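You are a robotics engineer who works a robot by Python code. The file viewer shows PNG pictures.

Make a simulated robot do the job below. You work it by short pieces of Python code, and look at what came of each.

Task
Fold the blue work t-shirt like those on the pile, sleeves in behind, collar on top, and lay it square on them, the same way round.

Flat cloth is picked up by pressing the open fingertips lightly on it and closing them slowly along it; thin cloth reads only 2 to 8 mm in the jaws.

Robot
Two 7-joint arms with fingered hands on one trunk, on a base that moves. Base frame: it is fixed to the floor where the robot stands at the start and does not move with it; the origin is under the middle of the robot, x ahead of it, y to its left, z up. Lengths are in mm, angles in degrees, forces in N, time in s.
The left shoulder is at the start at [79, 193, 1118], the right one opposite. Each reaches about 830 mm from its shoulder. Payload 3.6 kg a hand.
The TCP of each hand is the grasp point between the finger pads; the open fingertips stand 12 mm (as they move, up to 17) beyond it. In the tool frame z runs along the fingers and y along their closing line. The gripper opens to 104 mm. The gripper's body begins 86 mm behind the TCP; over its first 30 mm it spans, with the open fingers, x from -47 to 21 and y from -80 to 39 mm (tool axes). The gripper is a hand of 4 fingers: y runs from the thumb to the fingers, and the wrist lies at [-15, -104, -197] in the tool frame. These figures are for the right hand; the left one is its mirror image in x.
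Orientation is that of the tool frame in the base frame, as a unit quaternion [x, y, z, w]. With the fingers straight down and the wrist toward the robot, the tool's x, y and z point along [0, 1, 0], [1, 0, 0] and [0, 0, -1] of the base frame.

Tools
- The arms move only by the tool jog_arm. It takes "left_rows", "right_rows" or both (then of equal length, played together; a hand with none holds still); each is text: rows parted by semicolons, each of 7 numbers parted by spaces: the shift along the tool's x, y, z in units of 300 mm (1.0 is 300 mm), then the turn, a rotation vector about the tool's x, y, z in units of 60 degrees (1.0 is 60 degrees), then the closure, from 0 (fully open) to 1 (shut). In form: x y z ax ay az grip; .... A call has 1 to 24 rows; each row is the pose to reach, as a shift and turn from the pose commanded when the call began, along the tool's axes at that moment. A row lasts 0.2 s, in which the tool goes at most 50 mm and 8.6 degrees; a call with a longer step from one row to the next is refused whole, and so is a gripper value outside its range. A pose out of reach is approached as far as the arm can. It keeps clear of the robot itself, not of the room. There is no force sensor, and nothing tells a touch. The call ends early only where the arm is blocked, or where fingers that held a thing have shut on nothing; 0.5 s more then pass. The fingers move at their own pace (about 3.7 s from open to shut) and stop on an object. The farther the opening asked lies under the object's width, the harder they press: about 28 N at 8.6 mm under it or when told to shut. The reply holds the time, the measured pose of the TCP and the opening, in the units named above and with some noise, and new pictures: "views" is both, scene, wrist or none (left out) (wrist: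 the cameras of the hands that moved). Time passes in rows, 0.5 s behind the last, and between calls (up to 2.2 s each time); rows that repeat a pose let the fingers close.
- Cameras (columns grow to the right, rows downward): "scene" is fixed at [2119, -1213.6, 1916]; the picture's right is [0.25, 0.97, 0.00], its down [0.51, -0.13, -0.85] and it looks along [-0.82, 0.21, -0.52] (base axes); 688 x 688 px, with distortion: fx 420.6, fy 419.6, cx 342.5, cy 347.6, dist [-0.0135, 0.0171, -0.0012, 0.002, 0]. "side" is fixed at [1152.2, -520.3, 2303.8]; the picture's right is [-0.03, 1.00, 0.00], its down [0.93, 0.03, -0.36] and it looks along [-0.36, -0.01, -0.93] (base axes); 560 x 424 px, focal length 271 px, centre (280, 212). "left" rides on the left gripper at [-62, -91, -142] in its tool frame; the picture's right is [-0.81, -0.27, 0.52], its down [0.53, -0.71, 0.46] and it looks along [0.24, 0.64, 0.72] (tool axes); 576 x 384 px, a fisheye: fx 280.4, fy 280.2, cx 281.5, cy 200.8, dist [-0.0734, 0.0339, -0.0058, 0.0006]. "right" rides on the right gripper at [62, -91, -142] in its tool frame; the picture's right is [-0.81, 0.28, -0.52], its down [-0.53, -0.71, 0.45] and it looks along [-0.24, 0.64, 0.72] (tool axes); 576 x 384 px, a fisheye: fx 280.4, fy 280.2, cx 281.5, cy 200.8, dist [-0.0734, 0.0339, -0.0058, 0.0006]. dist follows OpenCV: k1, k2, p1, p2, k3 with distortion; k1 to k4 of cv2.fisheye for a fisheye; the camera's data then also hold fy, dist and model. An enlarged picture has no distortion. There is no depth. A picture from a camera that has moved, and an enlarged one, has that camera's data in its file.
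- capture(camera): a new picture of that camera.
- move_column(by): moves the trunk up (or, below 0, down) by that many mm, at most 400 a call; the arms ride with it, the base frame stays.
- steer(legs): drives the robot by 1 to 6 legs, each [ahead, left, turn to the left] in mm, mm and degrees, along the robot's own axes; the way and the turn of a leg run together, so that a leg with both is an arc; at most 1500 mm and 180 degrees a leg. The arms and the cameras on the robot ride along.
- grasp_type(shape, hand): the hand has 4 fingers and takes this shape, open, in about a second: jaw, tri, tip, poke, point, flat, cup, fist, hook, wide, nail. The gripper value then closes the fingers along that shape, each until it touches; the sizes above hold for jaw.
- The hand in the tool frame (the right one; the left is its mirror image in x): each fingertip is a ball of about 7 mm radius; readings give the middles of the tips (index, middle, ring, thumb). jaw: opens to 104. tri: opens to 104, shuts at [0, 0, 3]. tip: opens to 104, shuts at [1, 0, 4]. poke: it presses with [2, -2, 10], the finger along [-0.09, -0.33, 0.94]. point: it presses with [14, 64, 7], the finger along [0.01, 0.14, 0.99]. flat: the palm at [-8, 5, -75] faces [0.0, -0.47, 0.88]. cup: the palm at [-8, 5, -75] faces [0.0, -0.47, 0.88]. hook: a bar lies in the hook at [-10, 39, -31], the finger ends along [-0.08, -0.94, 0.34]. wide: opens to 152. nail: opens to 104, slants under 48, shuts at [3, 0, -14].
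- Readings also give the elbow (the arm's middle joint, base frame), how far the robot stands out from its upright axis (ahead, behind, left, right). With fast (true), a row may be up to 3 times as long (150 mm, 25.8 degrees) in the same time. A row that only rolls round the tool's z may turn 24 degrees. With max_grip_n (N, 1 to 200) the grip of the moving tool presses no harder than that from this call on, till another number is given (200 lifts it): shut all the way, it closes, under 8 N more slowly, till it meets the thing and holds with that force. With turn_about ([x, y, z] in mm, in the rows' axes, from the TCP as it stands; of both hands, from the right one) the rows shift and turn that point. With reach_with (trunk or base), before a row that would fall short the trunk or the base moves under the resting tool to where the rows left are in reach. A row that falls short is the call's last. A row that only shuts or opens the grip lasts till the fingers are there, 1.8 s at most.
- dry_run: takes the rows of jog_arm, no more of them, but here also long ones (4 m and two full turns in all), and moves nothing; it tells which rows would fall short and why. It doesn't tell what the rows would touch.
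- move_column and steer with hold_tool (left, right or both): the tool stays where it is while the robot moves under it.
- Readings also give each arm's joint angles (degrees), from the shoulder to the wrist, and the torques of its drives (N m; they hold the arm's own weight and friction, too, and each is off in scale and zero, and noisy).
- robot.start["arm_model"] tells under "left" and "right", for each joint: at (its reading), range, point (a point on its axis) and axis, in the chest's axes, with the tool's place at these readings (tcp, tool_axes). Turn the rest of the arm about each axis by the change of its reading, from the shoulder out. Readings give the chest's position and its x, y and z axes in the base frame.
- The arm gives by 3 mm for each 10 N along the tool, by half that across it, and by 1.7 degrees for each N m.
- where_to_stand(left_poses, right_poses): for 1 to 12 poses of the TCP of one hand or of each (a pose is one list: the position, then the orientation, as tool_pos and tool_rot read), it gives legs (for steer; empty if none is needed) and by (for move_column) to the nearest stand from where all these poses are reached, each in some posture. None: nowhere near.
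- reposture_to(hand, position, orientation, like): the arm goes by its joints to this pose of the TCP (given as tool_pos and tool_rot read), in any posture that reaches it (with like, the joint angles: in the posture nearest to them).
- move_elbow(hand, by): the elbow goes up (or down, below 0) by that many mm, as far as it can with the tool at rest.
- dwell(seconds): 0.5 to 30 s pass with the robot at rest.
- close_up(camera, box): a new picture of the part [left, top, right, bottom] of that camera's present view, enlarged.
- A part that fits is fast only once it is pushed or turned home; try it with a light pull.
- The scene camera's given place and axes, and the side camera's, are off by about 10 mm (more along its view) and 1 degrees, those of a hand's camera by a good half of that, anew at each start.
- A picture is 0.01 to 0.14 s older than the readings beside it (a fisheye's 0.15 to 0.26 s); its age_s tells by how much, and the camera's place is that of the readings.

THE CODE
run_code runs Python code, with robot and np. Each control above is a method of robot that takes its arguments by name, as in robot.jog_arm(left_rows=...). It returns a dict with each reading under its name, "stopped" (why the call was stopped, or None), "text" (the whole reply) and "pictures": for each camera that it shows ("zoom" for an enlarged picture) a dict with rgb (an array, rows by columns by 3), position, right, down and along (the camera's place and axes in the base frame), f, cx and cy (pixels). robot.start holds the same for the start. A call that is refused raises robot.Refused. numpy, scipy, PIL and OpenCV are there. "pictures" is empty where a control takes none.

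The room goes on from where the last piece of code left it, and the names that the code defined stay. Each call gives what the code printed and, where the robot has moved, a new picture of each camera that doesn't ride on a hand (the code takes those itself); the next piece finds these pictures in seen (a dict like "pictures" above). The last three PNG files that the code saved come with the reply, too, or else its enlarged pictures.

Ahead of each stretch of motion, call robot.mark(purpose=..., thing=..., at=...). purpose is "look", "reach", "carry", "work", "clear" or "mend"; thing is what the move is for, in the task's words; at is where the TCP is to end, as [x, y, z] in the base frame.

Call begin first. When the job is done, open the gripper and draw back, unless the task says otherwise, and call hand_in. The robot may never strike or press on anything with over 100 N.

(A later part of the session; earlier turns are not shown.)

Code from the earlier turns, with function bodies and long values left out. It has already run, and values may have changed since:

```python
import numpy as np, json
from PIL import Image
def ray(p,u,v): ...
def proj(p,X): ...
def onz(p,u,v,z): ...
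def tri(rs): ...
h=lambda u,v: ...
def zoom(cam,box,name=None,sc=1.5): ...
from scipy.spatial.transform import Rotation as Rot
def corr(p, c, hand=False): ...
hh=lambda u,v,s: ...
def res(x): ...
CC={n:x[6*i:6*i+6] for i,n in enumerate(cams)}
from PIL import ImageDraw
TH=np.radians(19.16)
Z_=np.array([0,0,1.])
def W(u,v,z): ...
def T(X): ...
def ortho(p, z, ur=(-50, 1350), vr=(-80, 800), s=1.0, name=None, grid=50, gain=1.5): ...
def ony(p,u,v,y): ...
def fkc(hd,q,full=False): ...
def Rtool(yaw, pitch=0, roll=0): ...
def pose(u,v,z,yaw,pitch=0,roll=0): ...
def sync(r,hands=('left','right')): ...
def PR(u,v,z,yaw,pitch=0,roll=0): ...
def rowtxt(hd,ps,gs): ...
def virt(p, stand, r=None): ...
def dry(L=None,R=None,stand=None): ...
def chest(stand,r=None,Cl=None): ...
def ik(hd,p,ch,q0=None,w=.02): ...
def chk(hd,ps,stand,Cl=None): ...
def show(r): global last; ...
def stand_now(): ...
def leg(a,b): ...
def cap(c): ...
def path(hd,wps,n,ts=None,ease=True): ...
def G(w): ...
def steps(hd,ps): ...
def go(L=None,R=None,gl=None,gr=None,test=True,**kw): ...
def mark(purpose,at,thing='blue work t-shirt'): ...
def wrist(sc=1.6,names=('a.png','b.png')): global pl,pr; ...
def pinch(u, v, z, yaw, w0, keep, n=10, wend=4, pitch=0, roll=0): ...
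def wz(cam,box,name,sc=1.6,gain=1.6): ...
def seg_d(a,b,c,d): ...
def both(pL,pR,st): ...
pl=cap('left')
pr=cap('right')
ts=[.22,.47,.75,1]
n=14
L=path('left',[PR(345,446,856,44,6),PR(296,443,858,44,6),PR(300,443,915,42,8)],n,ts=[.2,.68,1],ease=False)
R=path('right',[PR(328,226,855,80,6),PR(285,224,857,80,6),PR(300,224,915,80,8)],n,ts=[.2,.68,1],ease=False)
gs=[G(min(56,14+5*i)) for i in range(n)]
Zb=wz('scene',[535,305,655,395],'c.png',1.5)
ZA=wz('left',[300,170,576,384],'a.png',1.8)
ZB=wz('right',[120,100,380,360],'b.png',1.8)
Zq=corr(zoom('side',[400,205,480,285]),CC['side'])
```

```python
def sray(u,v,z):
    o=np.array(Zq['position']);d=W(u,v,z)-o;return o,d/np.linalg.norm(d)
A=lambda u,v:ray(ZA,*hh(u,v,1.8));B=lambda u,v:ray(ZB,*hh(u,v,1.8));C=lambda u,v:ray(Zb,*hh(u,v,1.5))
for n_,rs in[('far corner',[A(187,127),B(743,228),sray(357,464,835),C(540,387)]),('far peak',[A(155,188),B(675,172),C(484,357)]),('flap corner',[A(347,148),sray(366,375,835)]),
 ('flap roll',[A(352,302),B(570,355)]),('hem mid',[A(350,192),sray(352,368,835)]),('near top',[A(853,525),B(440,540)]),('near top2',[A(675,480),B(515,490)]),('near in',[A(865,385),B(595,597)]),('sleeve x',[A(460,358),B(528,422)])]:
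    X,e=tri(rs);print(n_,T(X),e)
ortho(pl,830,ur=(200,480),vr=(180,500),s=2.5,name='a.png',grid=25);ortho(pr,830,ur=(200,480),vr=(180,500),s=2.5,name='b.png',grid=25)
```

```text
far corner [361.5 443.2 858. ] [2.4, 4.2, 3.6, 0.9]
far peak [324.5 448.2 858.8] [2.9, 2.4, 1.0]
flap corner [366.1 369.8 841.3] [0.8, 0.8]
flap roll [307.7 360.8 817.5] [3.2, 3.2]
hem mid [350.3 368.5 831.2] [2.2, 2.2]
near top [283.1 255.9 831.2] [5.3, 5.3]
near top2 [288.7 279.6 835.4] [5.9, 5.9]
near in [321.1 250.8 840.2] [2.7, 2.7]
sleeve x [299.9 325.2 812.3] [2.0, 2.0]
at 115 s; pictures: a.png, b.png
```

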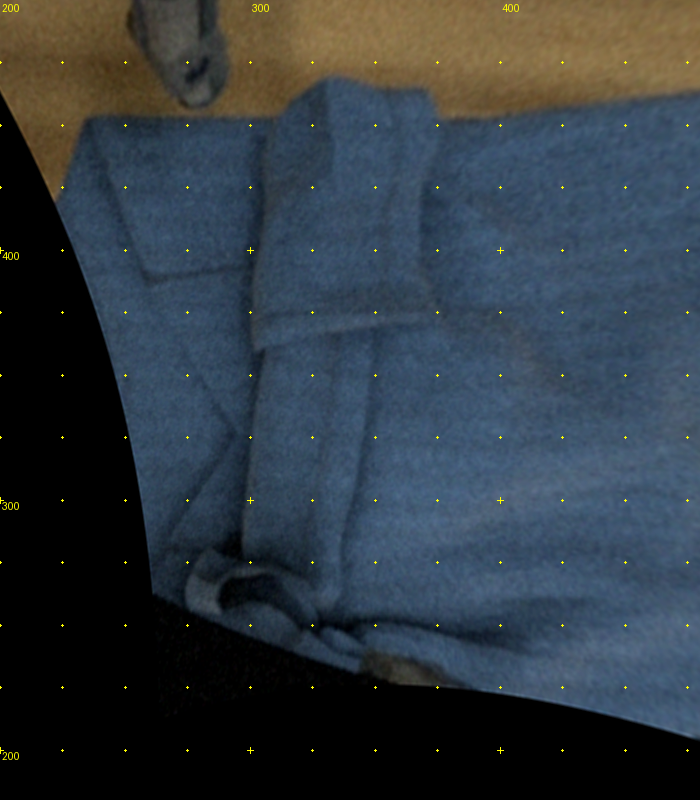

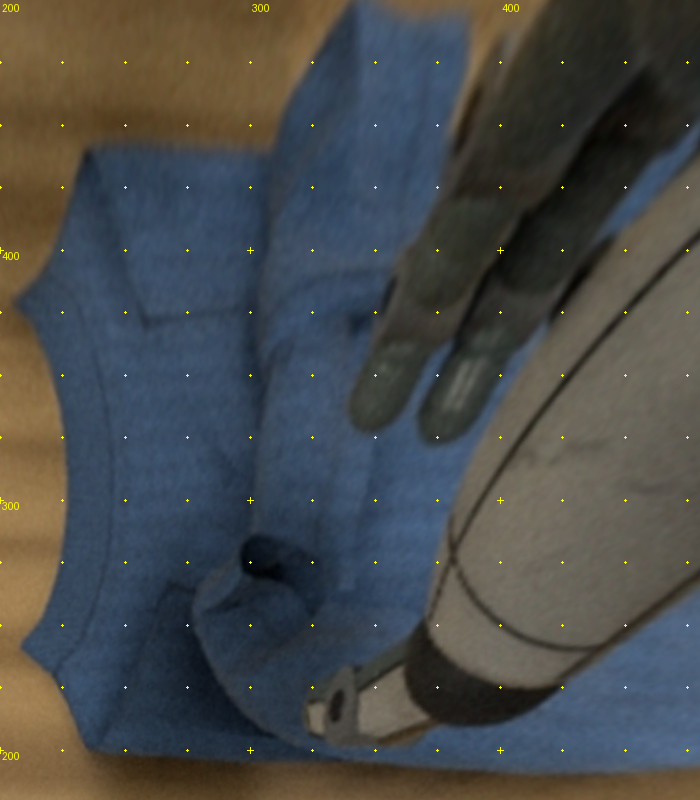

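```python
def TIP(u,v,z,yaw,pitch=0,off=(0,34,4),roll=0):
    R=Rtool(yaw,pitch,roll);return (W(u,v,z)-R@np.array(off,float),R)
mark('mend',(225,410,850))
ts=[.17,.3,.55,.85,1]
L=path('left',[TIP(385,425,895,32,-15),TIP(390,420,836,28,-22),TIP(325,422,835,32,-22),TIP(240,425,830,38,-18),TIP(232,425,875,40,-10)],24,ts=ts,ease=False)
R=path('right',[TIP(372,250,895,72,4),TIP(376,248,835,70,0),TIP(315,246,834,76,0),TIP(238,245,829,86,0),TIP(232,247,875,88,4)],24,ts=ts,ease=False)
print(steps('left',L),steps('right',R))
for i in(6,13,20,23):print(both(L[i],R[i],stand_now()))
r=go(L,R)
wrist(1.8)
Zb=wz('scene',[535,305,655,395],'c.png',1.5)
```

```text
(np.float64(24.833376310892145), np.float64(7.785251882520693)) (np.float64(25.167239965524047), np.float64(2.7143952121979598))
l e0 [56, 40, -17, 96, 47, -97, -1] el[105, 257, 988] | r e0 [42, -9, -60, 109, -14, -95, 34] el[437, -124, 899] gap 190
l e0 [43, 49, -8, 103, 52, -94, 1] el[36, 243, 997] | r e0 [40, -13, -67, 106, -15, -94, 34] el[410, -119, 901] gap 194
l e0 [21, 48, 16, 110, 53, -90, -3] el[-21, 191, 986] | r e0 [38, -17, -73, 102, -14, -90, 32] el[387, -112, 907] gap 179
l e0 [18, 44, 27, 117, 53, -93, -5] el[-21, 171, 970] | r e0 [41, -18, -74, 107, -14, -94, 31] el[391, -100, 912] gap 159
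t 120.2 stopped None stand [ 239.4 -159.4] 46.6 chest [ 274.  -124.4 1197.3] pitch 26.4 [-421.0, 116.0] [460.0, 260.0, 570.0, 260.0]
  left [206.9 402.9 884.4] off [ 0.  -1.  -0.4] 0.4deg w 55.0 q [ 28. 106. -32. 117.  78. -30.  26.] elb [ -61.  246. 1259.]
     tips [[236.8, 419.9, 874.1], [225.0, 432.8, 873.5], [216.0, 447.0, 877.7], [179.0, 380.1, 887.3]] tq [5.33, 11.46, 6.82, -0.31, 0.04, 0.42, -0.02]
  right [231.2 212.2 875.7] off [ 0.4 -0.7 -0.9] 0.1deg w 54.5 q [ 71. -14. -90. 107.  11. -95.  63.] elb [494. -20. 979.]
     tips [[226.1, 246.9, 874.2], [243.4, 246.4, 873.5], [260.0, 246.9, 878.7], [231.6, 175.9, 870.7]] tq [11.61, -6.09, 4.24, 4.46, -0.78, 0.34, -0.13]
at 120 s; pictures: scene, side, a.png, b.png, c.png
```

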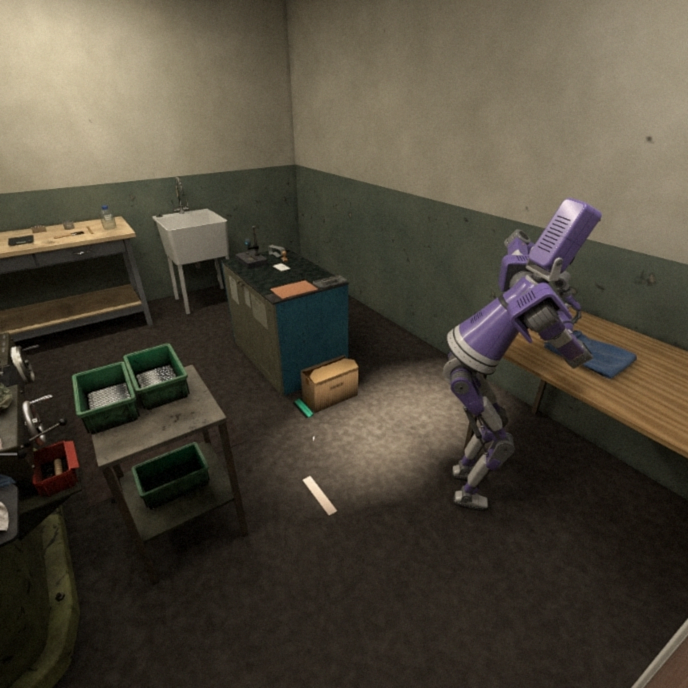

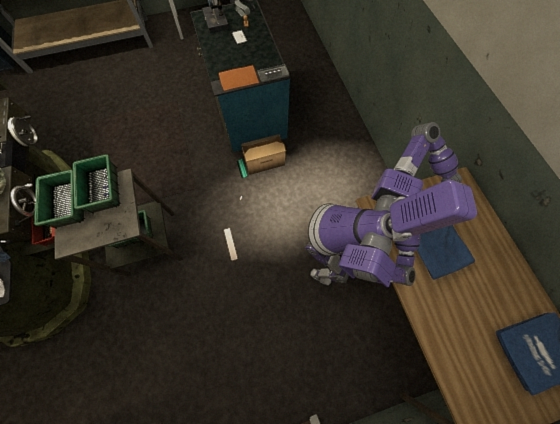

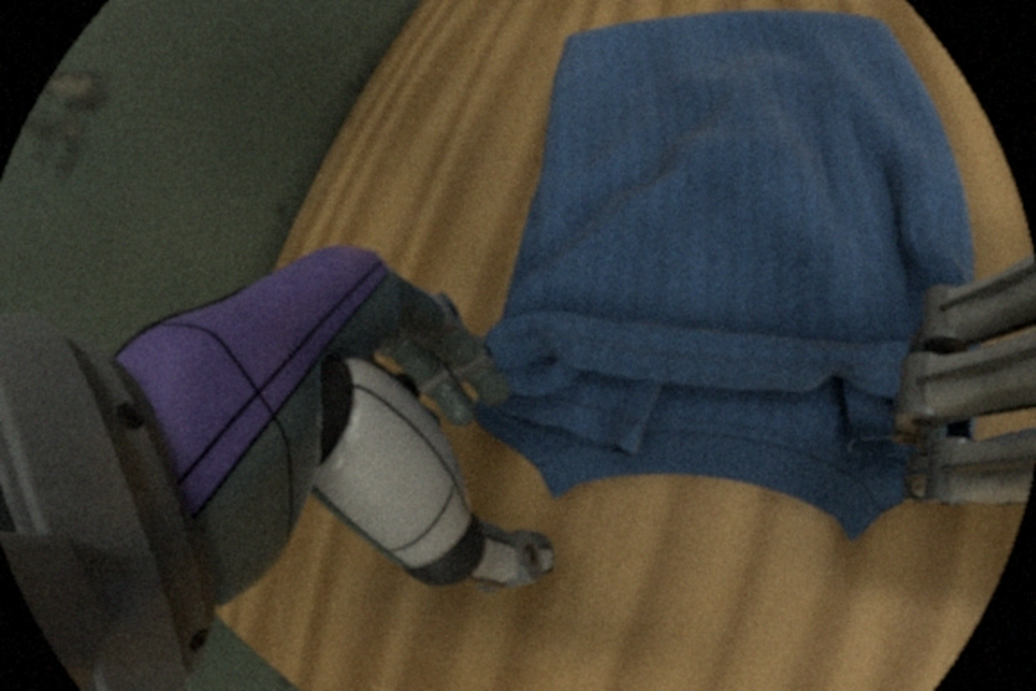

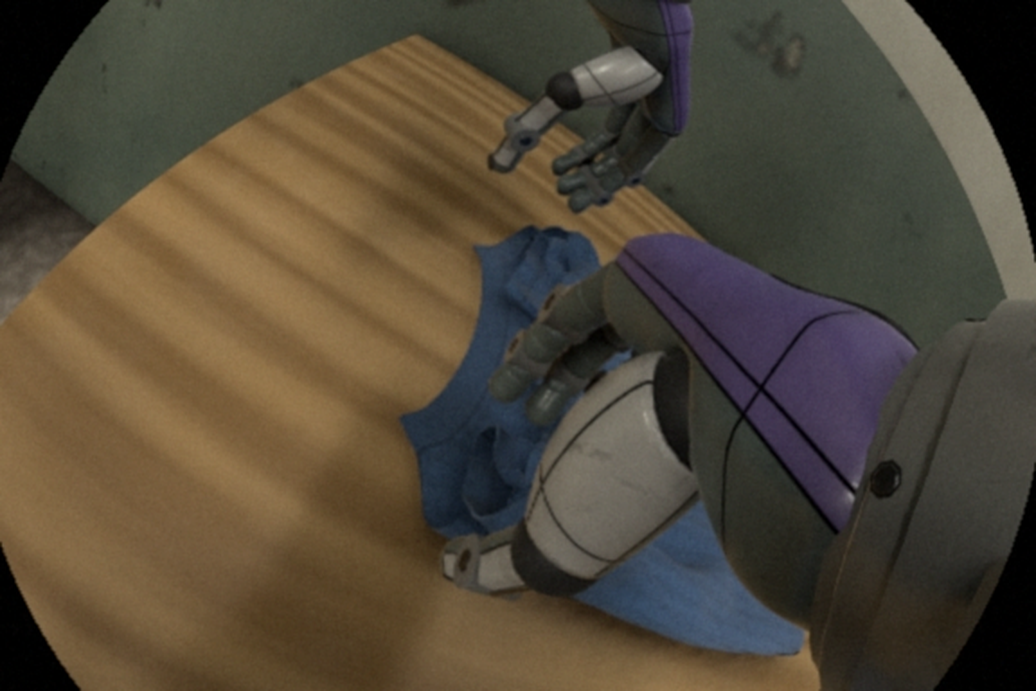

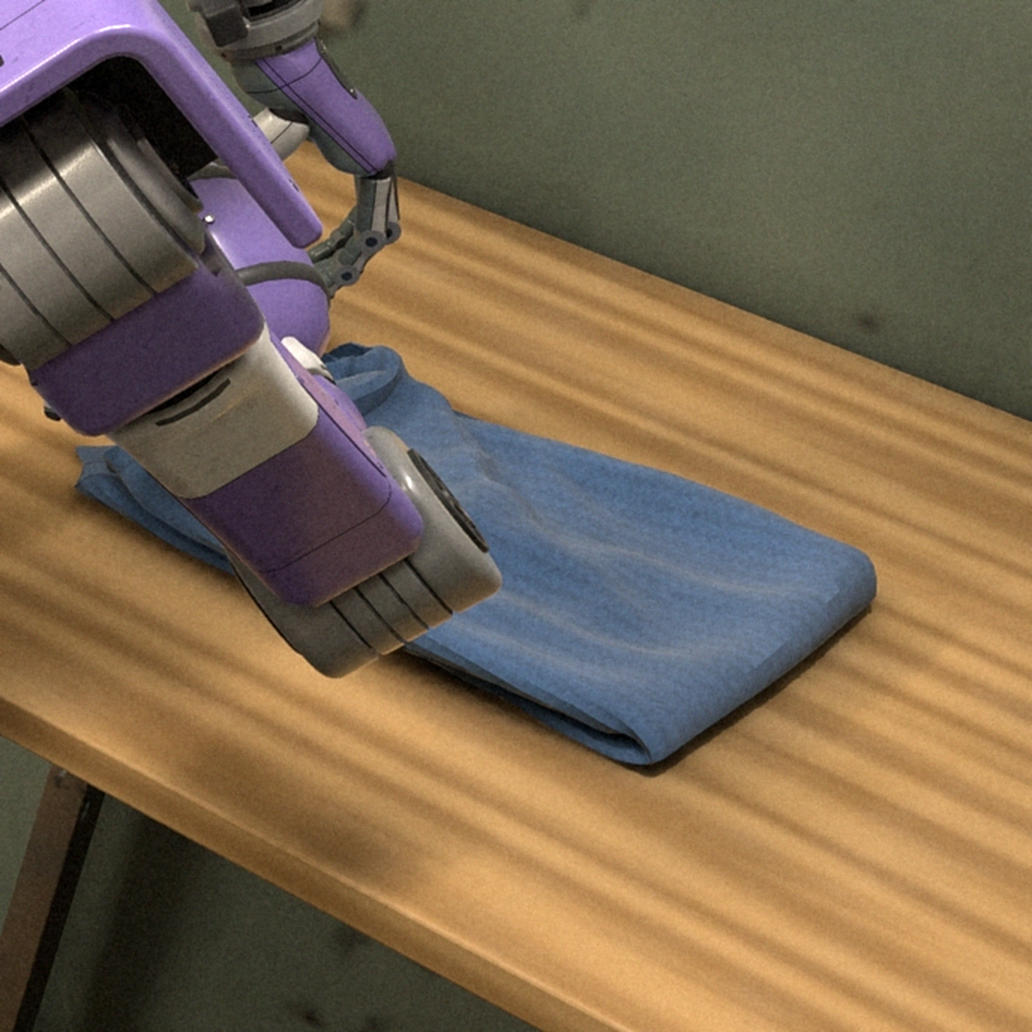

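```python
ZA=wz('left',[250,110,530,330],'a.png',1.8)
ortho(pl,815,ur=(170,620),vr=(160,520),s=2.4,name='b.png',grid=25)
Zq=corr(zoom('side',[400,205,490,290]),CC['side'])
ortho(Zq,815,ur=(250,620),vr=(150,520),s=2.8,name='c.png',grid=25,gain=1.8)
```

```text
at 120 s; pictures: a.png, b.png, c.png
```

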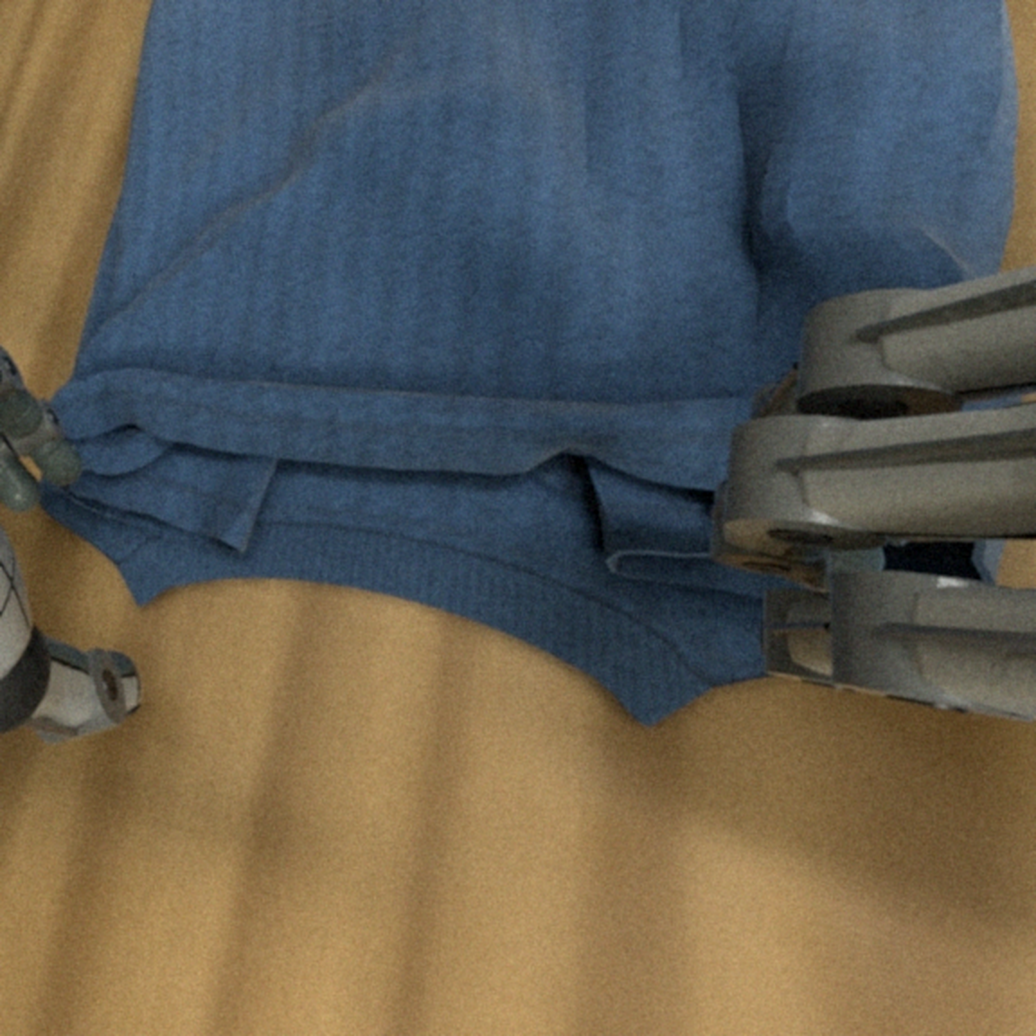

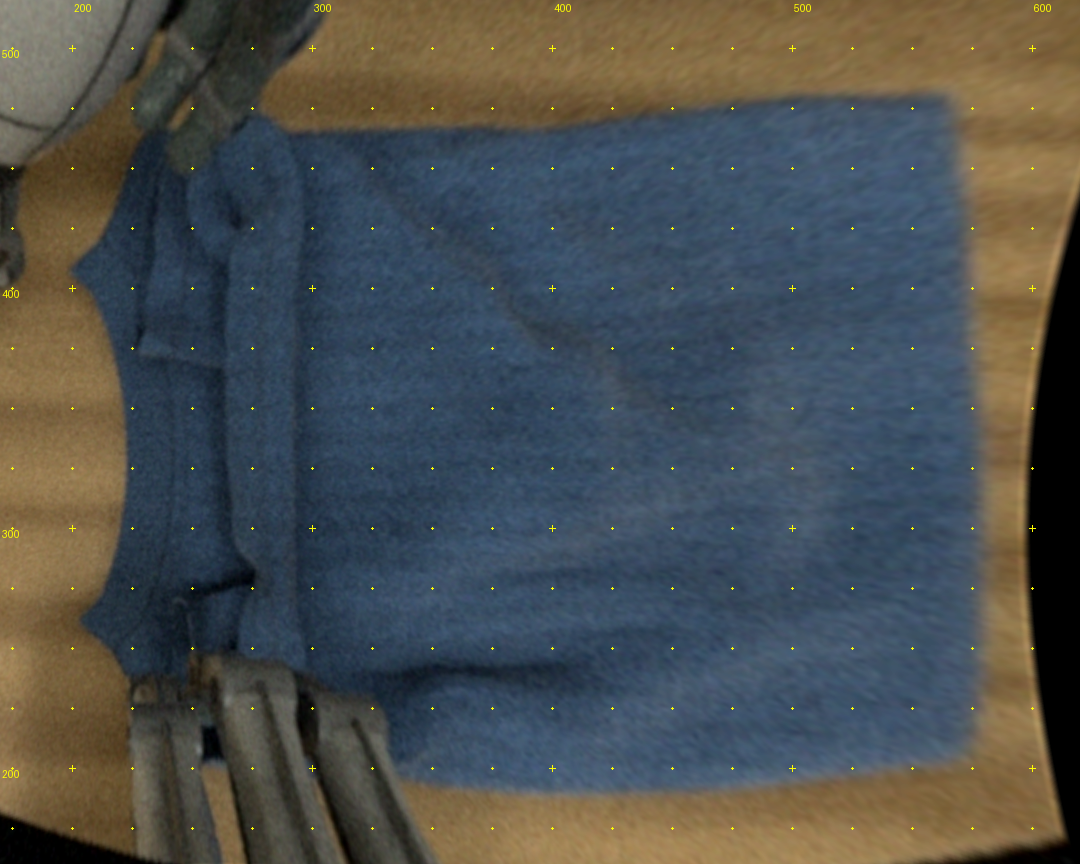

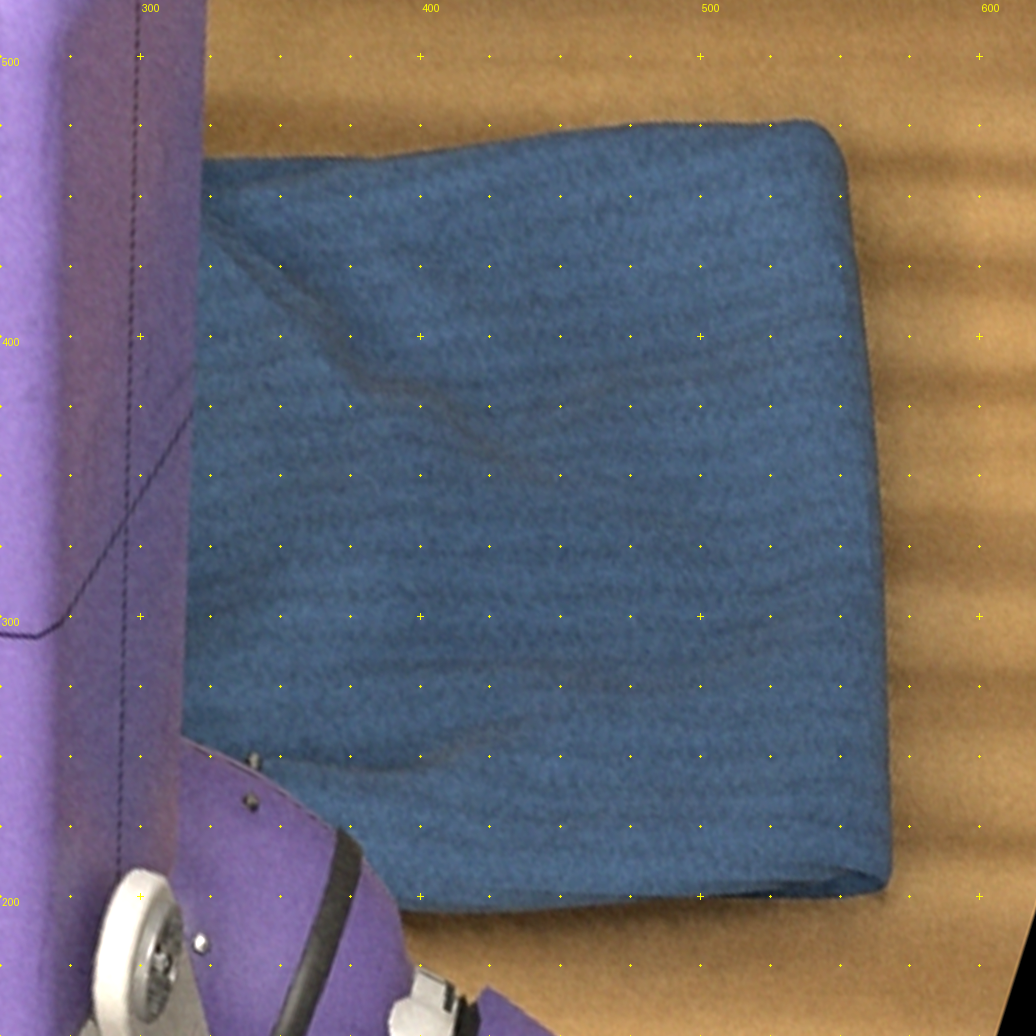

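```python
s=stand_now()
for st in[s,(s[0],s[1],38)]:
    print(st)
    for yr in(8,15,22):print('  ',yr,both(PR(520,446,816,5,-10),PR(536,228,816,yr,-10),st))
for st in[(820,-80,82),(850,-70,84),(800,-70,78),(780,-70,75)]:
    print(st)
    for v,z,p,yl,yr in[(725,1200,55,72,84),(560,1040,45,80,88),(385,880,35,88,90)]:
        print('  ',v,both(PR(918,v,z,yl,p),PR(1138,v,z,yr,p),st))
Zr=wz('scene',[420,310,560,520],'a.png',1.5,2)
# draw table-height marks of the robot's sagittal plane (right thigh plane y=-100)
im=Image.open('a.png');d=ImageDraw.Draw(im);Rv=Rot.from_euler('z',np.degrees(TH)+s[2],degrees=True).as_matrix()
for z in(740,800,860):
    for x in(-100,-50,0,50,100):
        q=(proj(Zr,W(s[0],s[1],0)+Rv@np.array([x,-100,z]))[0]+.5)*1.5;d.ellipse([q[0]-2,q[1]-2,q[0]+2,q[1]+2],fill='red' if x==0 else 'yellow')
im.save('a.png')
```

```text
(np.float64(239.44177318386335), np.float64(-159.4173367440546), np.float64(46.64))
   8 l e0 [74, 20, -22, 58, 45, -77, -36] el[239, 258, 1007] | r e0 [70, 1, -62, 87, 11, -111, 96] el[564, -64, 971] gap 198
   15 l e0 [74, 20, -22, 58, 45, -77, -36] el[239, 258, 1007] | r e0 [54, -10, -42, 89, -15, -108, 68] el[485, -76, 930] gap 206
   22 l e0 [74, 20, -22, 58, 45, -77, -36] el[239, 258, 1007] | r e0 [53, -9, -41, 91, -14, -105, 61] el[486, -82, 926] gap 214
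(np.float64(239.44177318386335), np.float64(-159.4173367440546), 38)
   8 l e0 [65, 31, -17, 68, 49, -78, -31] el[229, 272, 994] | r e0 [57, -19, -46, 78, -18, -106, 73] el[465, -75, 949] gap 208
   15 l e0 [65, 31, -17, 68, 49, -78, -31] el[229, 272, 994] | r e0 [55, -18, -45, 80, -18, -103, 65] el[462, -81, 944] gap 217
   22 l e0 [65, 31, -17, 68, 49, -78, -31] el[229, 272, 994] | r e0 [55, -17, -45, 82, -15, -101, 59] el[468, -87, 940] gap 219
(820, -80, 82)
   725 l e0 [92, -4, -20, 62, -4, -35, 20] el[711, 300, 1085] | r e0 [94, 12, -16, 57, 11, -30, 9] el[1117, 244, 1098] gap 220
   560 l e0 [58, -2, -32, 104, -27, -61, 33] el[693, 192, 937] | r e0 [55, 25, -9, 104, 18, -46, 13] el[1170, 102, 952] gap 220
   385 l e0 [32, 2, -52, 115, -53, -74, 54] el[657, 60, 879] | r e0 [13, 28, 4, 124, 22, -37, 8] el[1164, -95, 915] gap 220
(850, -70, 84)
   725 l e0 [90, -2, -20, 67, 0, -37, 17] el[719, 303, 1074] | r e0 [90, 12, -15, 67, 5, -36, 14] el[1137, 256, 1076] gap 220
   560 l e0 [56, -1, -31, 108, -24, -61, 30] el[705, 189, 930] | r e0 [52, 24, -8, 111, 13, -50, 16] el[1186, 112, 940] gap 220
   385 l e0 [28, 4, -50, 120, -52, -71, 52] el[668, 43, 876] | r e0 [9, 24, 5, 129, 16, -39, 9] el[1170, -93, 908] gap 220
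(800, -70, 78)
   725 l e0 [89, -1, -20, 69, -7, -40, 22] el[702, 316, 1071] | r e0 [96, 9, -17, 53, 16, -28, 6] el[1106, 241, 1108] gap 220
   560 l e0 [57, -1, -32, 106, -30, -64, 35] el[683, 209, 934] | r e0 [57, 24, -11, 102, 21, -45, 10] el[1159, 98, 957] gap 220
   385 l e0 [33, 3, -54, 115, -55, -78, 57] el[645, 84, 880] | r e0 [16, 31, 1, 122, 25, -35, 7] el[1159, -97, 922] gap 220
(780, -70, 75)
   725 l e0 [89, 0, -19, 70, -9, -41, 24] el[695, 322, 1069] | r e0 [100, 7, -20, 44, 22, -23, 1] el[1091, 234, 1129] gap 220
   560 l e0 [58, 0, -32, 106, -32, -66, 37] el[674, 218, 935] | r e0 [60, 24, -14, 97, 25, -42, 7] el[1146, 93, 965] gap 220
   385 l e0 [35, 2, -54, 113, -56, -81, 59] el[639, 100, 881] | r e0 [20, 34, -3, 118, 29, -34, 6] el[1154, -98, 929] gap 220
at 120 s; pictures: a.png
```

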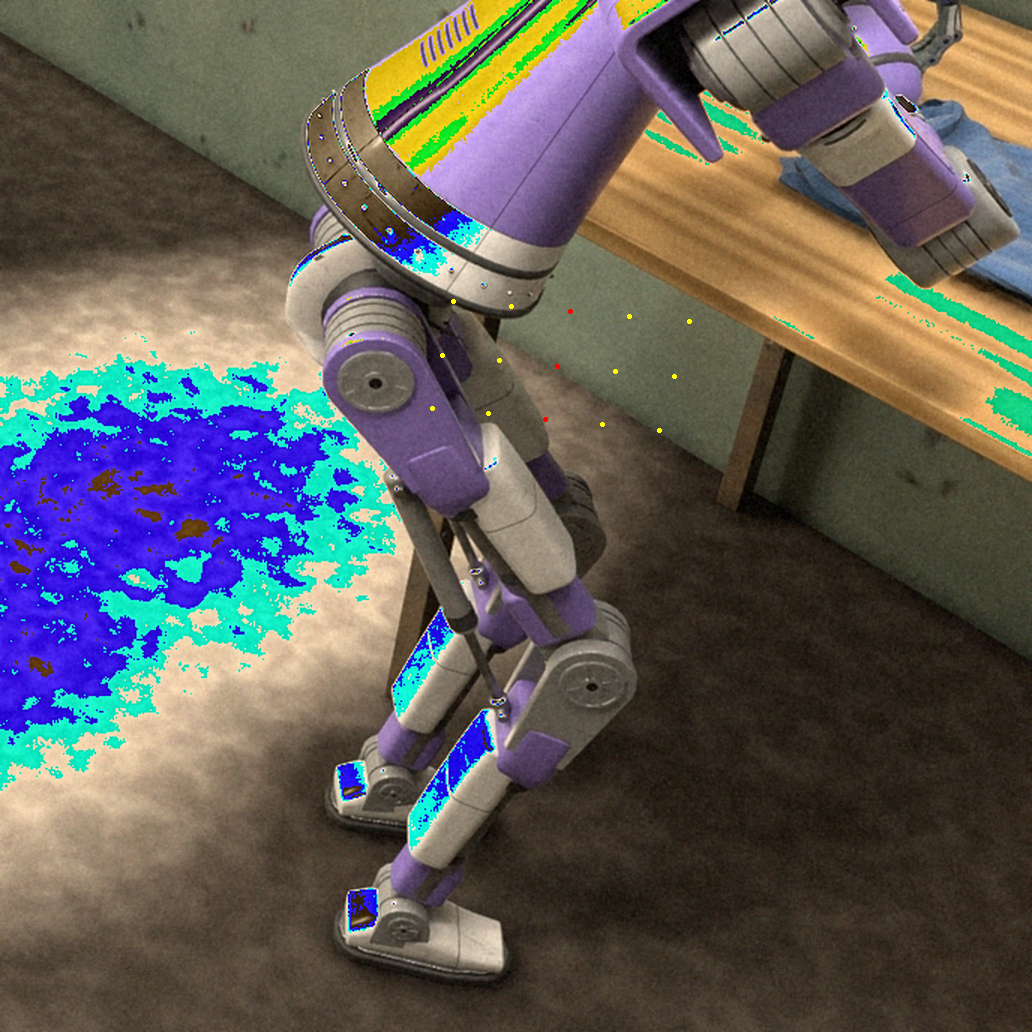

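```python
mark('reach',(536,447,813))
L=path('left',[PR(380,430,900,22,-5),PR(536,447,865,5,-7)],15,ts=[.5,1])
R=path('right',[PR(400,222,900,52,2),PR(552,234,865,15,-7)],15,ts=[.5,1])
r=go(L,R,G(48),G(48))
pl=cap('left');pr=cap('right')
a=ortho(pl,815,ur=(440,640),vr=(340,540),s=3,grid=25);b=ortho(pr,815,ur=(440,640),vr=(160,360),s=3,grid=25)
im=Image.new('RGB',(a.width+b.width,a.height));im.paste(a,(0,0));im.paste(b,(a.width,0));im.save('a.png')
Zb=wz('scene',[575,310,665,390],'c.png',1.5)
```

```text
t 123.7 stopped None stand [ 239.4 -159.4] 46.6 chest [ 273.9 -124.4 1197.2] pitch 26.4 [-421.0, 116.0] [720.0, 260.0, 400.0, 270.0]
  left [536.2 446.3 864.8] off [ 0.2 -0.7 -0.2] 0.2deg w 48.0 q [ 82.  28. -40.  61.  61. -73. -27.] elb [ 220.  289. 1045.]
     tips [[566.5, 442.7, 857.0], [565.5, 459.7, 856.7], [565.3, 476.7, 860.9], [504.6, 443.5, 865.7]] tq [15.5, 2.73, 5.11, 4.8, 0.33, 0.55, 0.03]
  right [552.  234.1 865. ] off [0.  0.1 0. ] 0.3deg w 48.0 q [  90.    8.  -80.   92.   36. -106.  106.] elb [ 632.  -47. 1055.]
     tips [[580.2, 247.9, 857.4], [584.7, 231.4, 856.7], [589.9, 215.1, 860.2], [520.9, 225.8, 866.3]] tq [20.0, -1.5, 4.7, 3.31, -0.75, -0.13, -0.12]
at 124 s; pictures: scene, side, a.png, c.png
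```

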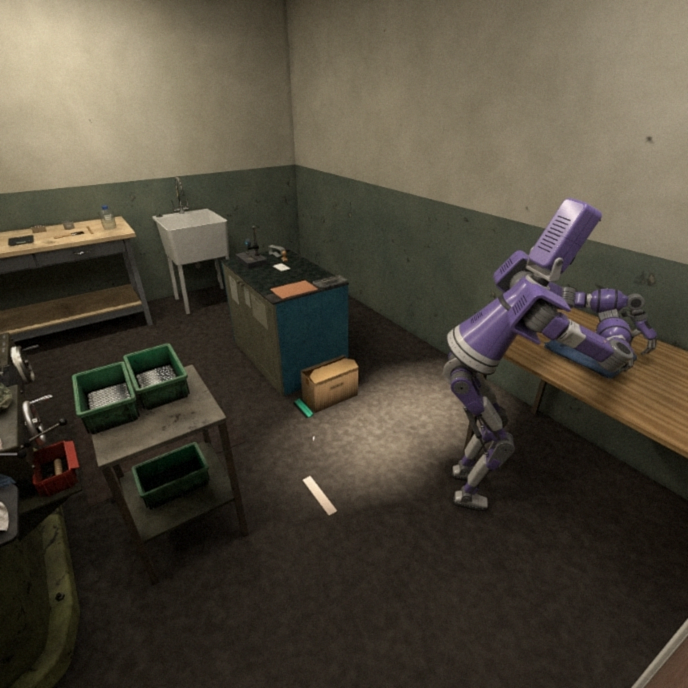

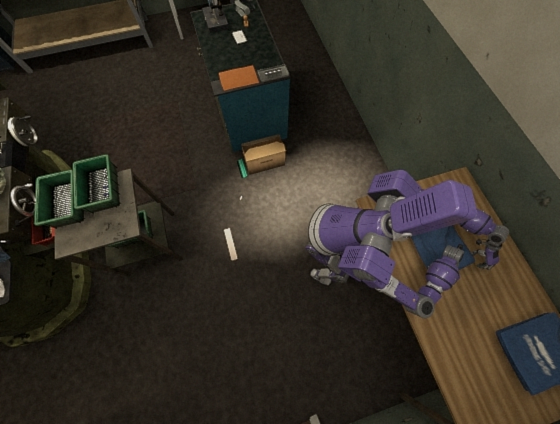

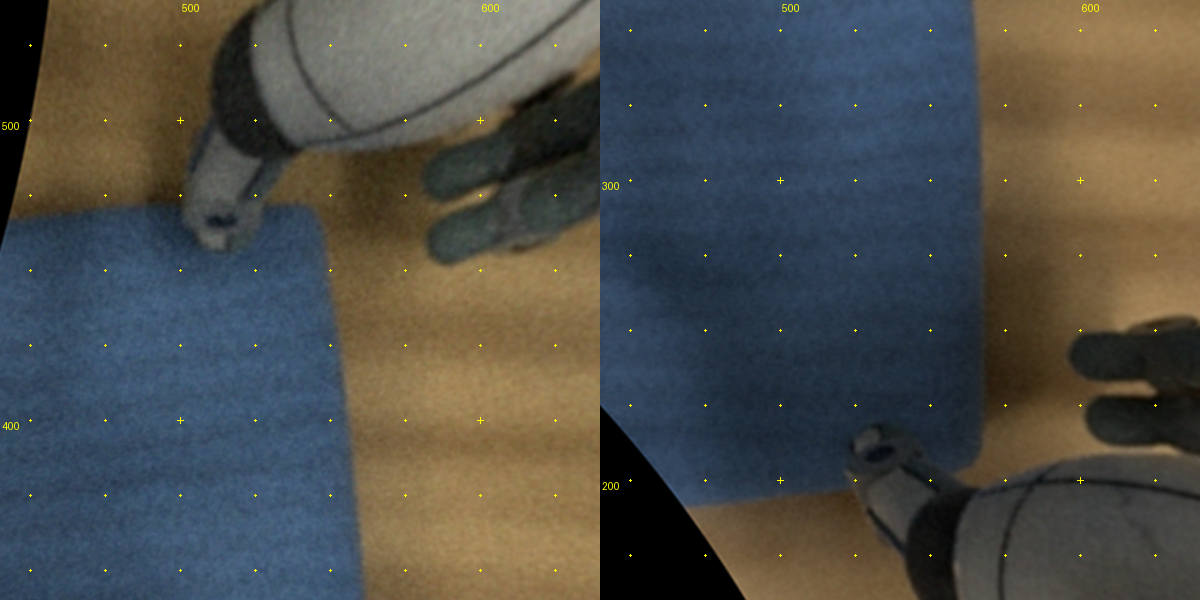

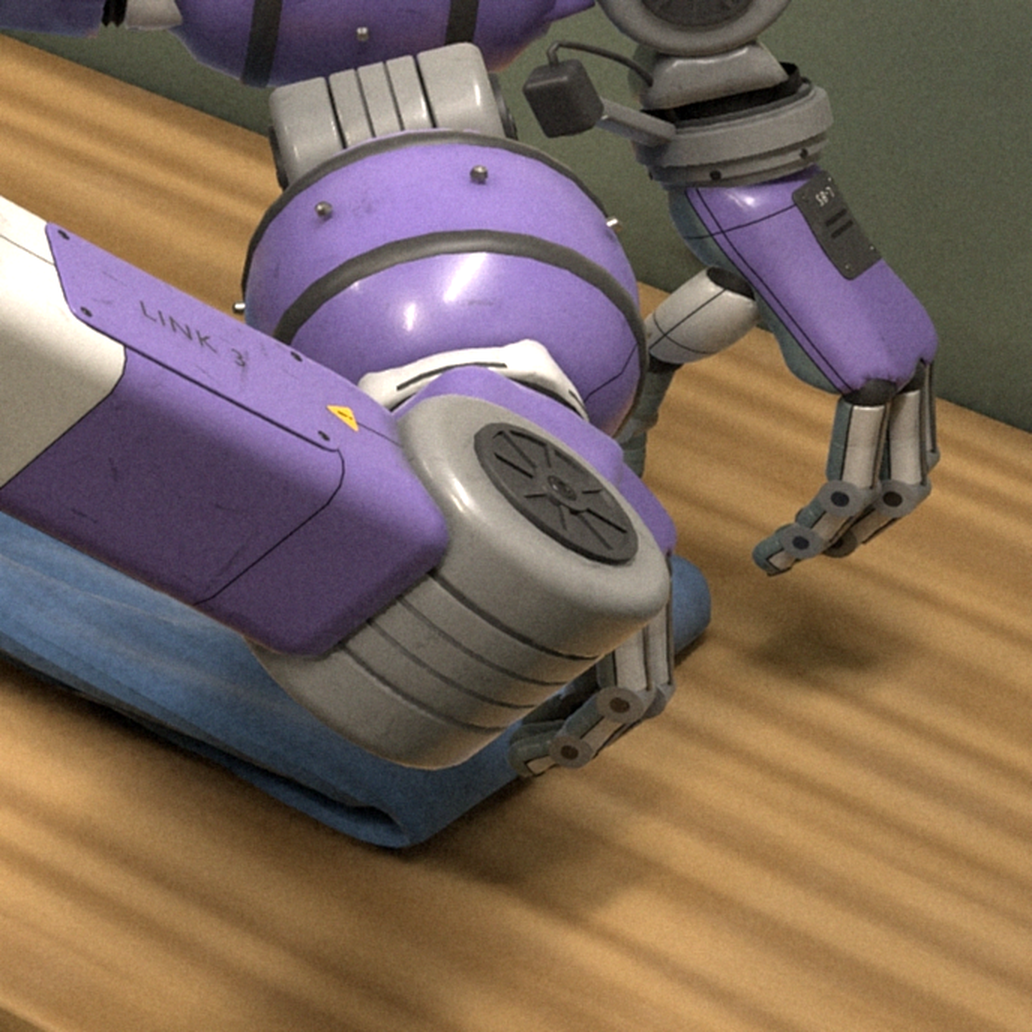

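```python
L=path('left',[PR(533,446,812.7,5,-7)],6);R=path('right',[PR(551,234,814,15,-7)],6)
r=go(L,R)
mark('work',(515,444,814))
def pinch2(u,v,z,yaw,w0,keep,n,wend,pitch,rise):
    ps,gs=pinch(u,v,z,yaw,w0,keep,n=n,wend=wend,pitch=pitch)
    ps=[(p[0]+Z_*rise*min(1,i/n),p[1]) for i,p in enumerate(ps)]
    return ps[1:],gs[1:]
L,gl=pinch2(533,446,812.7,5,48,-1.05,10,14,-7,1.5);R,gr=pinch2(551,234,814,15,48,-1.05,10,14,-7,1.5)
r=go(L,R,gl,gr,max_grip_n=18)
_=wz('left',[180,150,420,384],'a.png');_=wz('right',[160,150,380,370],'b.png')
Zb=wz('scene',[590,335,650,390],'c.png',1.5)
```

```text
t 125.4 stopped None stand [ 239.4 -159.4] 46.6 chest [ 273.8 -124.9 1197.3] pitch 26.4 [-421.0, 116.0] [720.0, 260.0, 380.0, 260.0]
  left [533.3 445.7 812.9] off [ 0.3 -0.3  0.2] 0.2deg w 48.0 q [ 78.  26. -40.  56.  60. -67. -31.] elb [ 223.  278. 1028.]
     tips [[563.6, 442.0, 805.1], [562.6, 459.0, 804.8], [562.4, 476.0, 809.0], [501.7, 442.8, 813.8]] tq [15.18, 2.15, 4.09, 4.42, 0.27, 0.31, 0.07]
  right [551.4 234.1 815.6] off [0.4 0.1 1.6] 0.3deg w 48.0 q [  86.    8.  -83.   88.   31. -100.  106.] elb [ 622.  -54. 1033.]
     tips [[579.5, 248.0, 808.0], [584.1, 231.5, 807.3], [589.3, 215.2, 810.8], [520.3, 225.8, 816.8]] tq [16.82, -1.43, 3.68, 2.9, -0.33, 0.12, -0.12]
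t 128.6 stopped None stand [ 239.4 -159.4] 46.6 chest [ 274.1 -124.8 1196.8] pitch 26.5 [-421.0, 116.0] [690.0, 260.0, 400.0, 260.0]
  left [515.7 443.9 814.9] off [ 0.5 -0.5  0.7] 0.1deg w 13.2 q [ 76.  29. -39.  62.  61. -68. -30.] elb [ 202.  280. 1022.]
     tips [[529.7, 440.9, 808.9], [529.0, 456.2, 810.1], [521.8, 471.7, 812.4], [506.2, 440.9, 815.0]] tq [13.83, 4.18, 4.52, 3.6, -0.1, 0.34, -0.06]
  right [534.7 230.  817.2] off [1.  0.7 1.7] 0.4deg w 13.5 q [  86.    7.  -84.   90.   32. -102.  109.] elb [ 618.  -50. 1032.]
     tips [[545.9, 238.7, 812.6], [549.2, 222.6, 813.1], [552.1, 205.4, 815.8], [528.7, 230.1, 818.1]] tq [15.51, -2.08, 3.39, 3.19, 0.32, -0.2, -0.17]
at 129 s; pictures: scene, side, a.png, b.png, c.png
```

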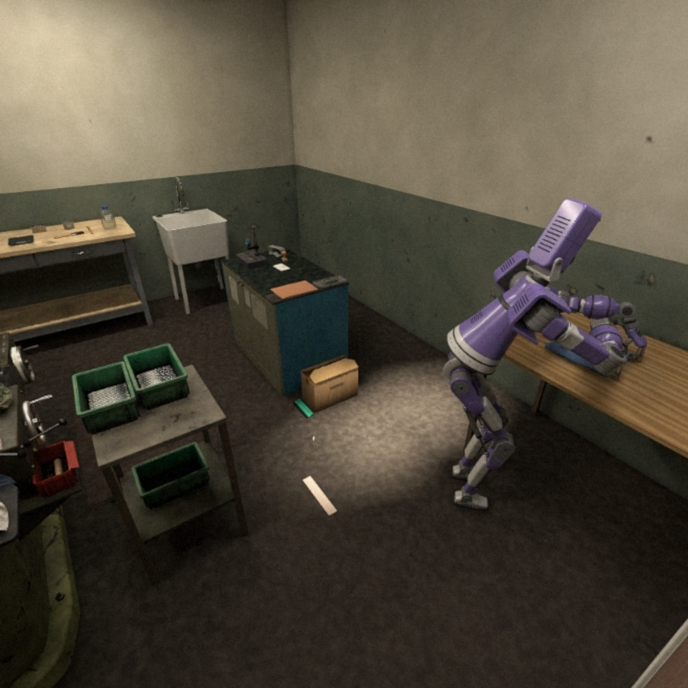

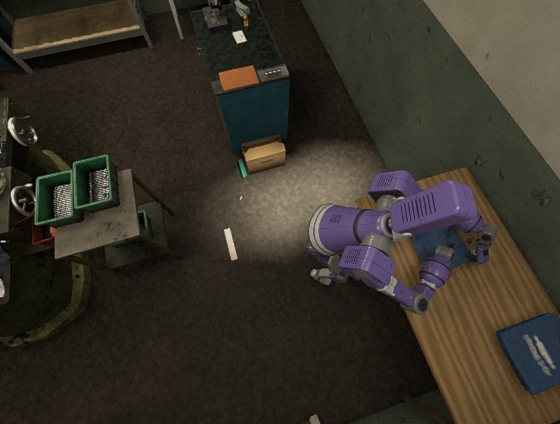

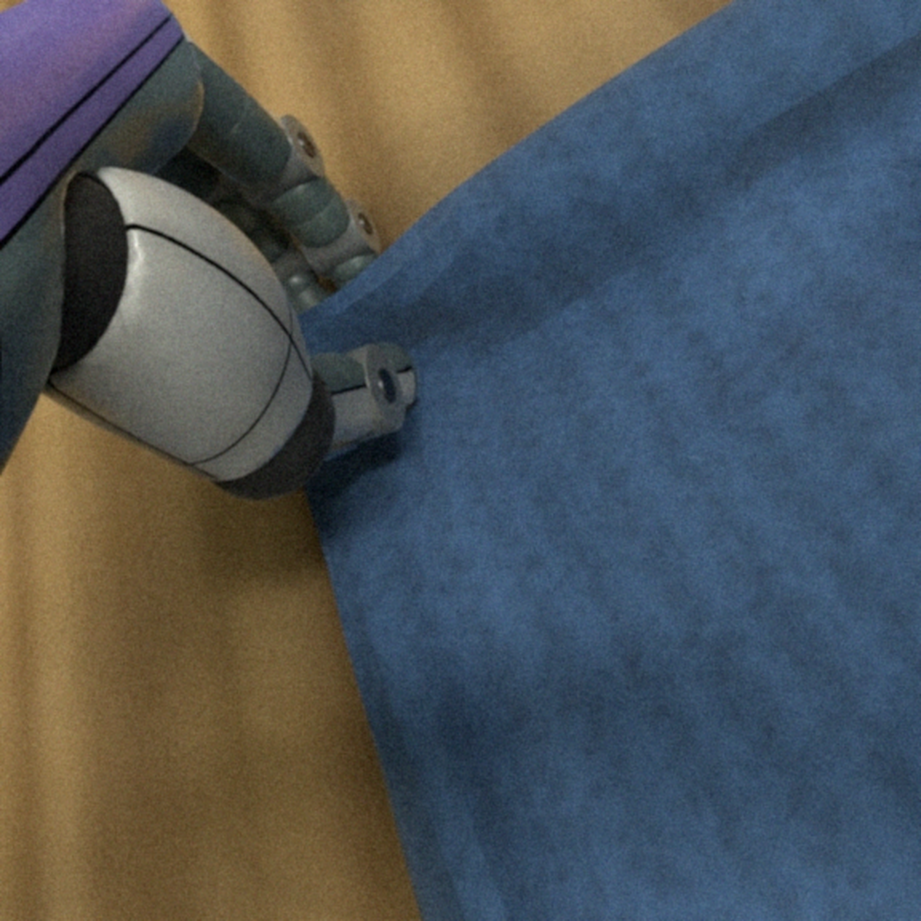

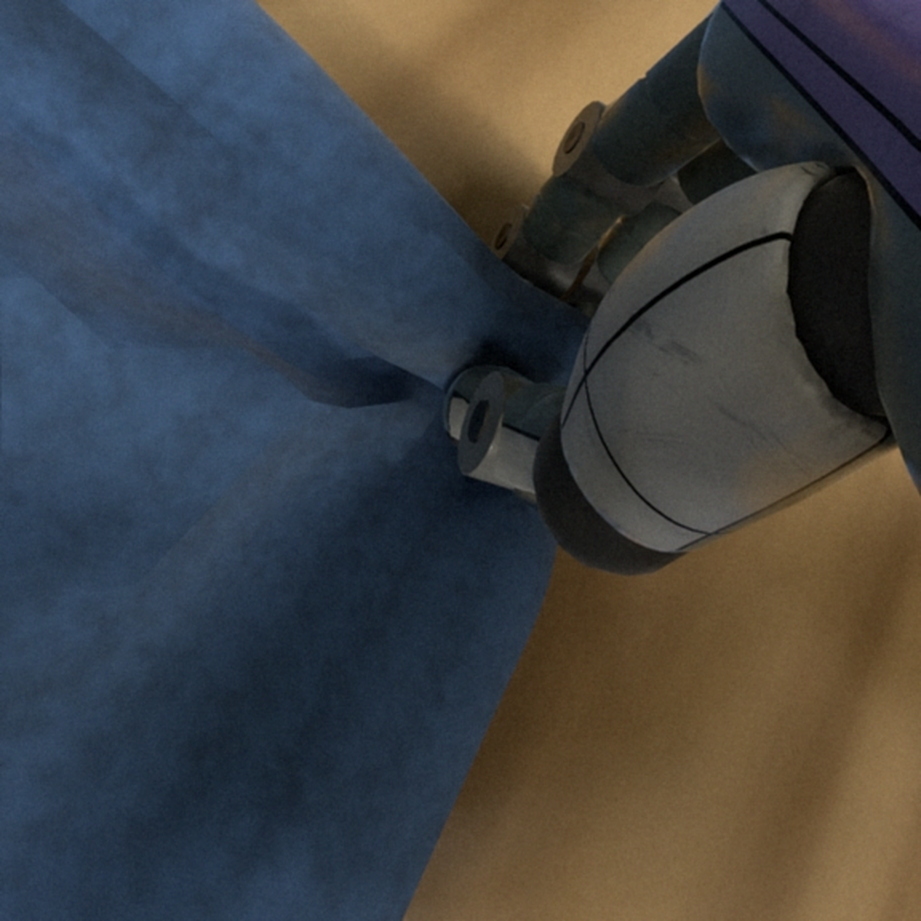

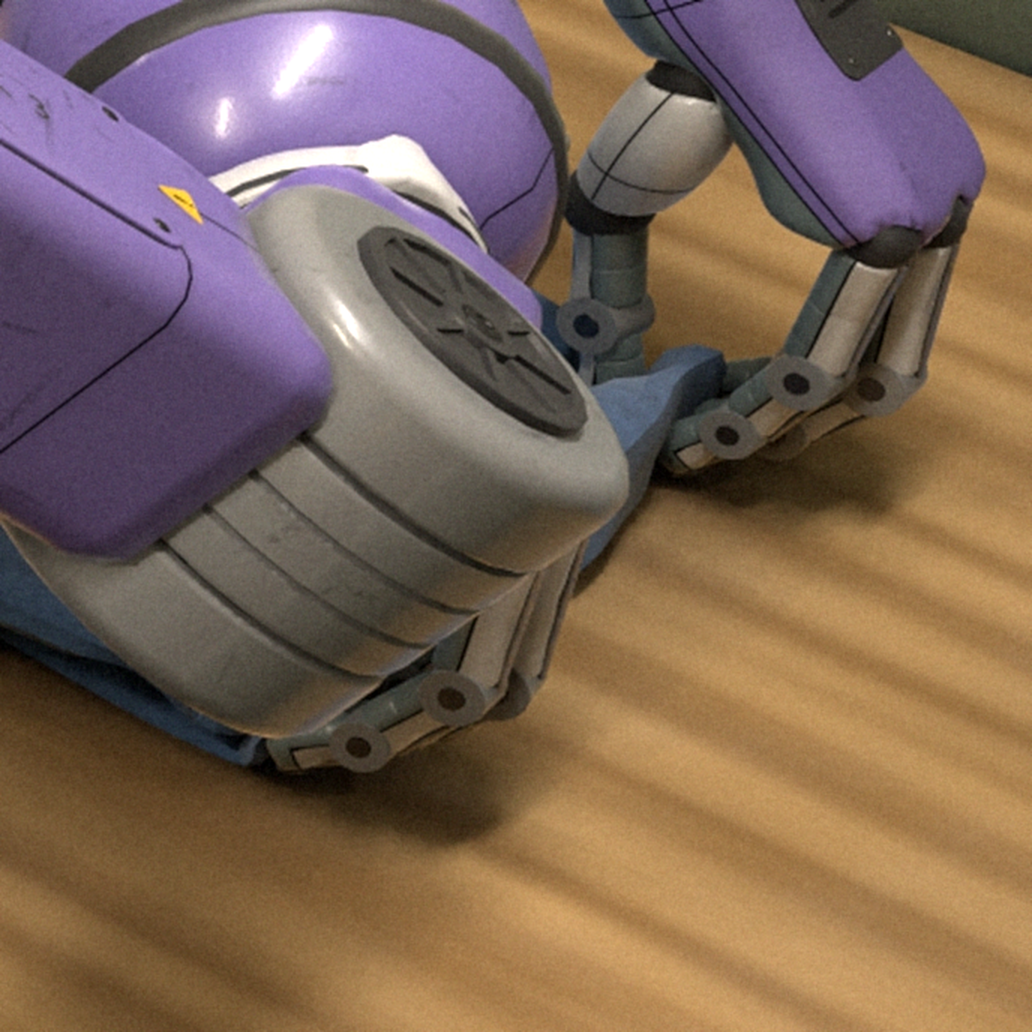

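```python
mark('carry',(1028,385,875))
L=path('left',[PR(512,445,895,7,6)],6);R=path('right',[PR(530,229,895,20,8)],6)
r=go(L,R)
wrist(1.8)
Zb=wz('scene',[540,300,670,390],'c.png',1.5)
```

```text
t 130.3 stopped None stand [ 239.4 -159.4] 46.6 chest [ 274.  -124.5 1197.8] pitch 26.4 [-421.0, 116.0] [680.0, 260.0, 440.0, 260.0]
  left [512.1 444.4 894.3] off [ 0.1 -0.6 -0.7] 0.3deg w 13.0 q [ 71.  37. -31.  79.  66. -66. -24.] elb [ 152.  286. 1023.]
     tips [[527.0, 440.4, 891.8], [525.7, 457.2, 892.8], [517.6, 472.4, 893.7], [504.4, 440.8, 892.6]] tq [14.96, 4.62, 6.43, 4.91, 0.24, 0.76, 0.06]
  right [529.8 229.  894.9] off [-0.2 -0.  -0.1] 0.1deg w 9.2 q [  93.    4.  -88.  100.   26. -115.  111.] elb [ 621.  -29. 1067.]
     tips [[540.6, 237.9, 892.5], [544.6, 223.0, 893.1], [546.4, 205.2, 896.3], [525.1, 229.2, 893.9]] tq [18.56, -2.19, 5.19, 2.51, -0.68, -0.68, -0.14]
at 130 s; pictures: scene, side, a.png, b.png, c.png
```

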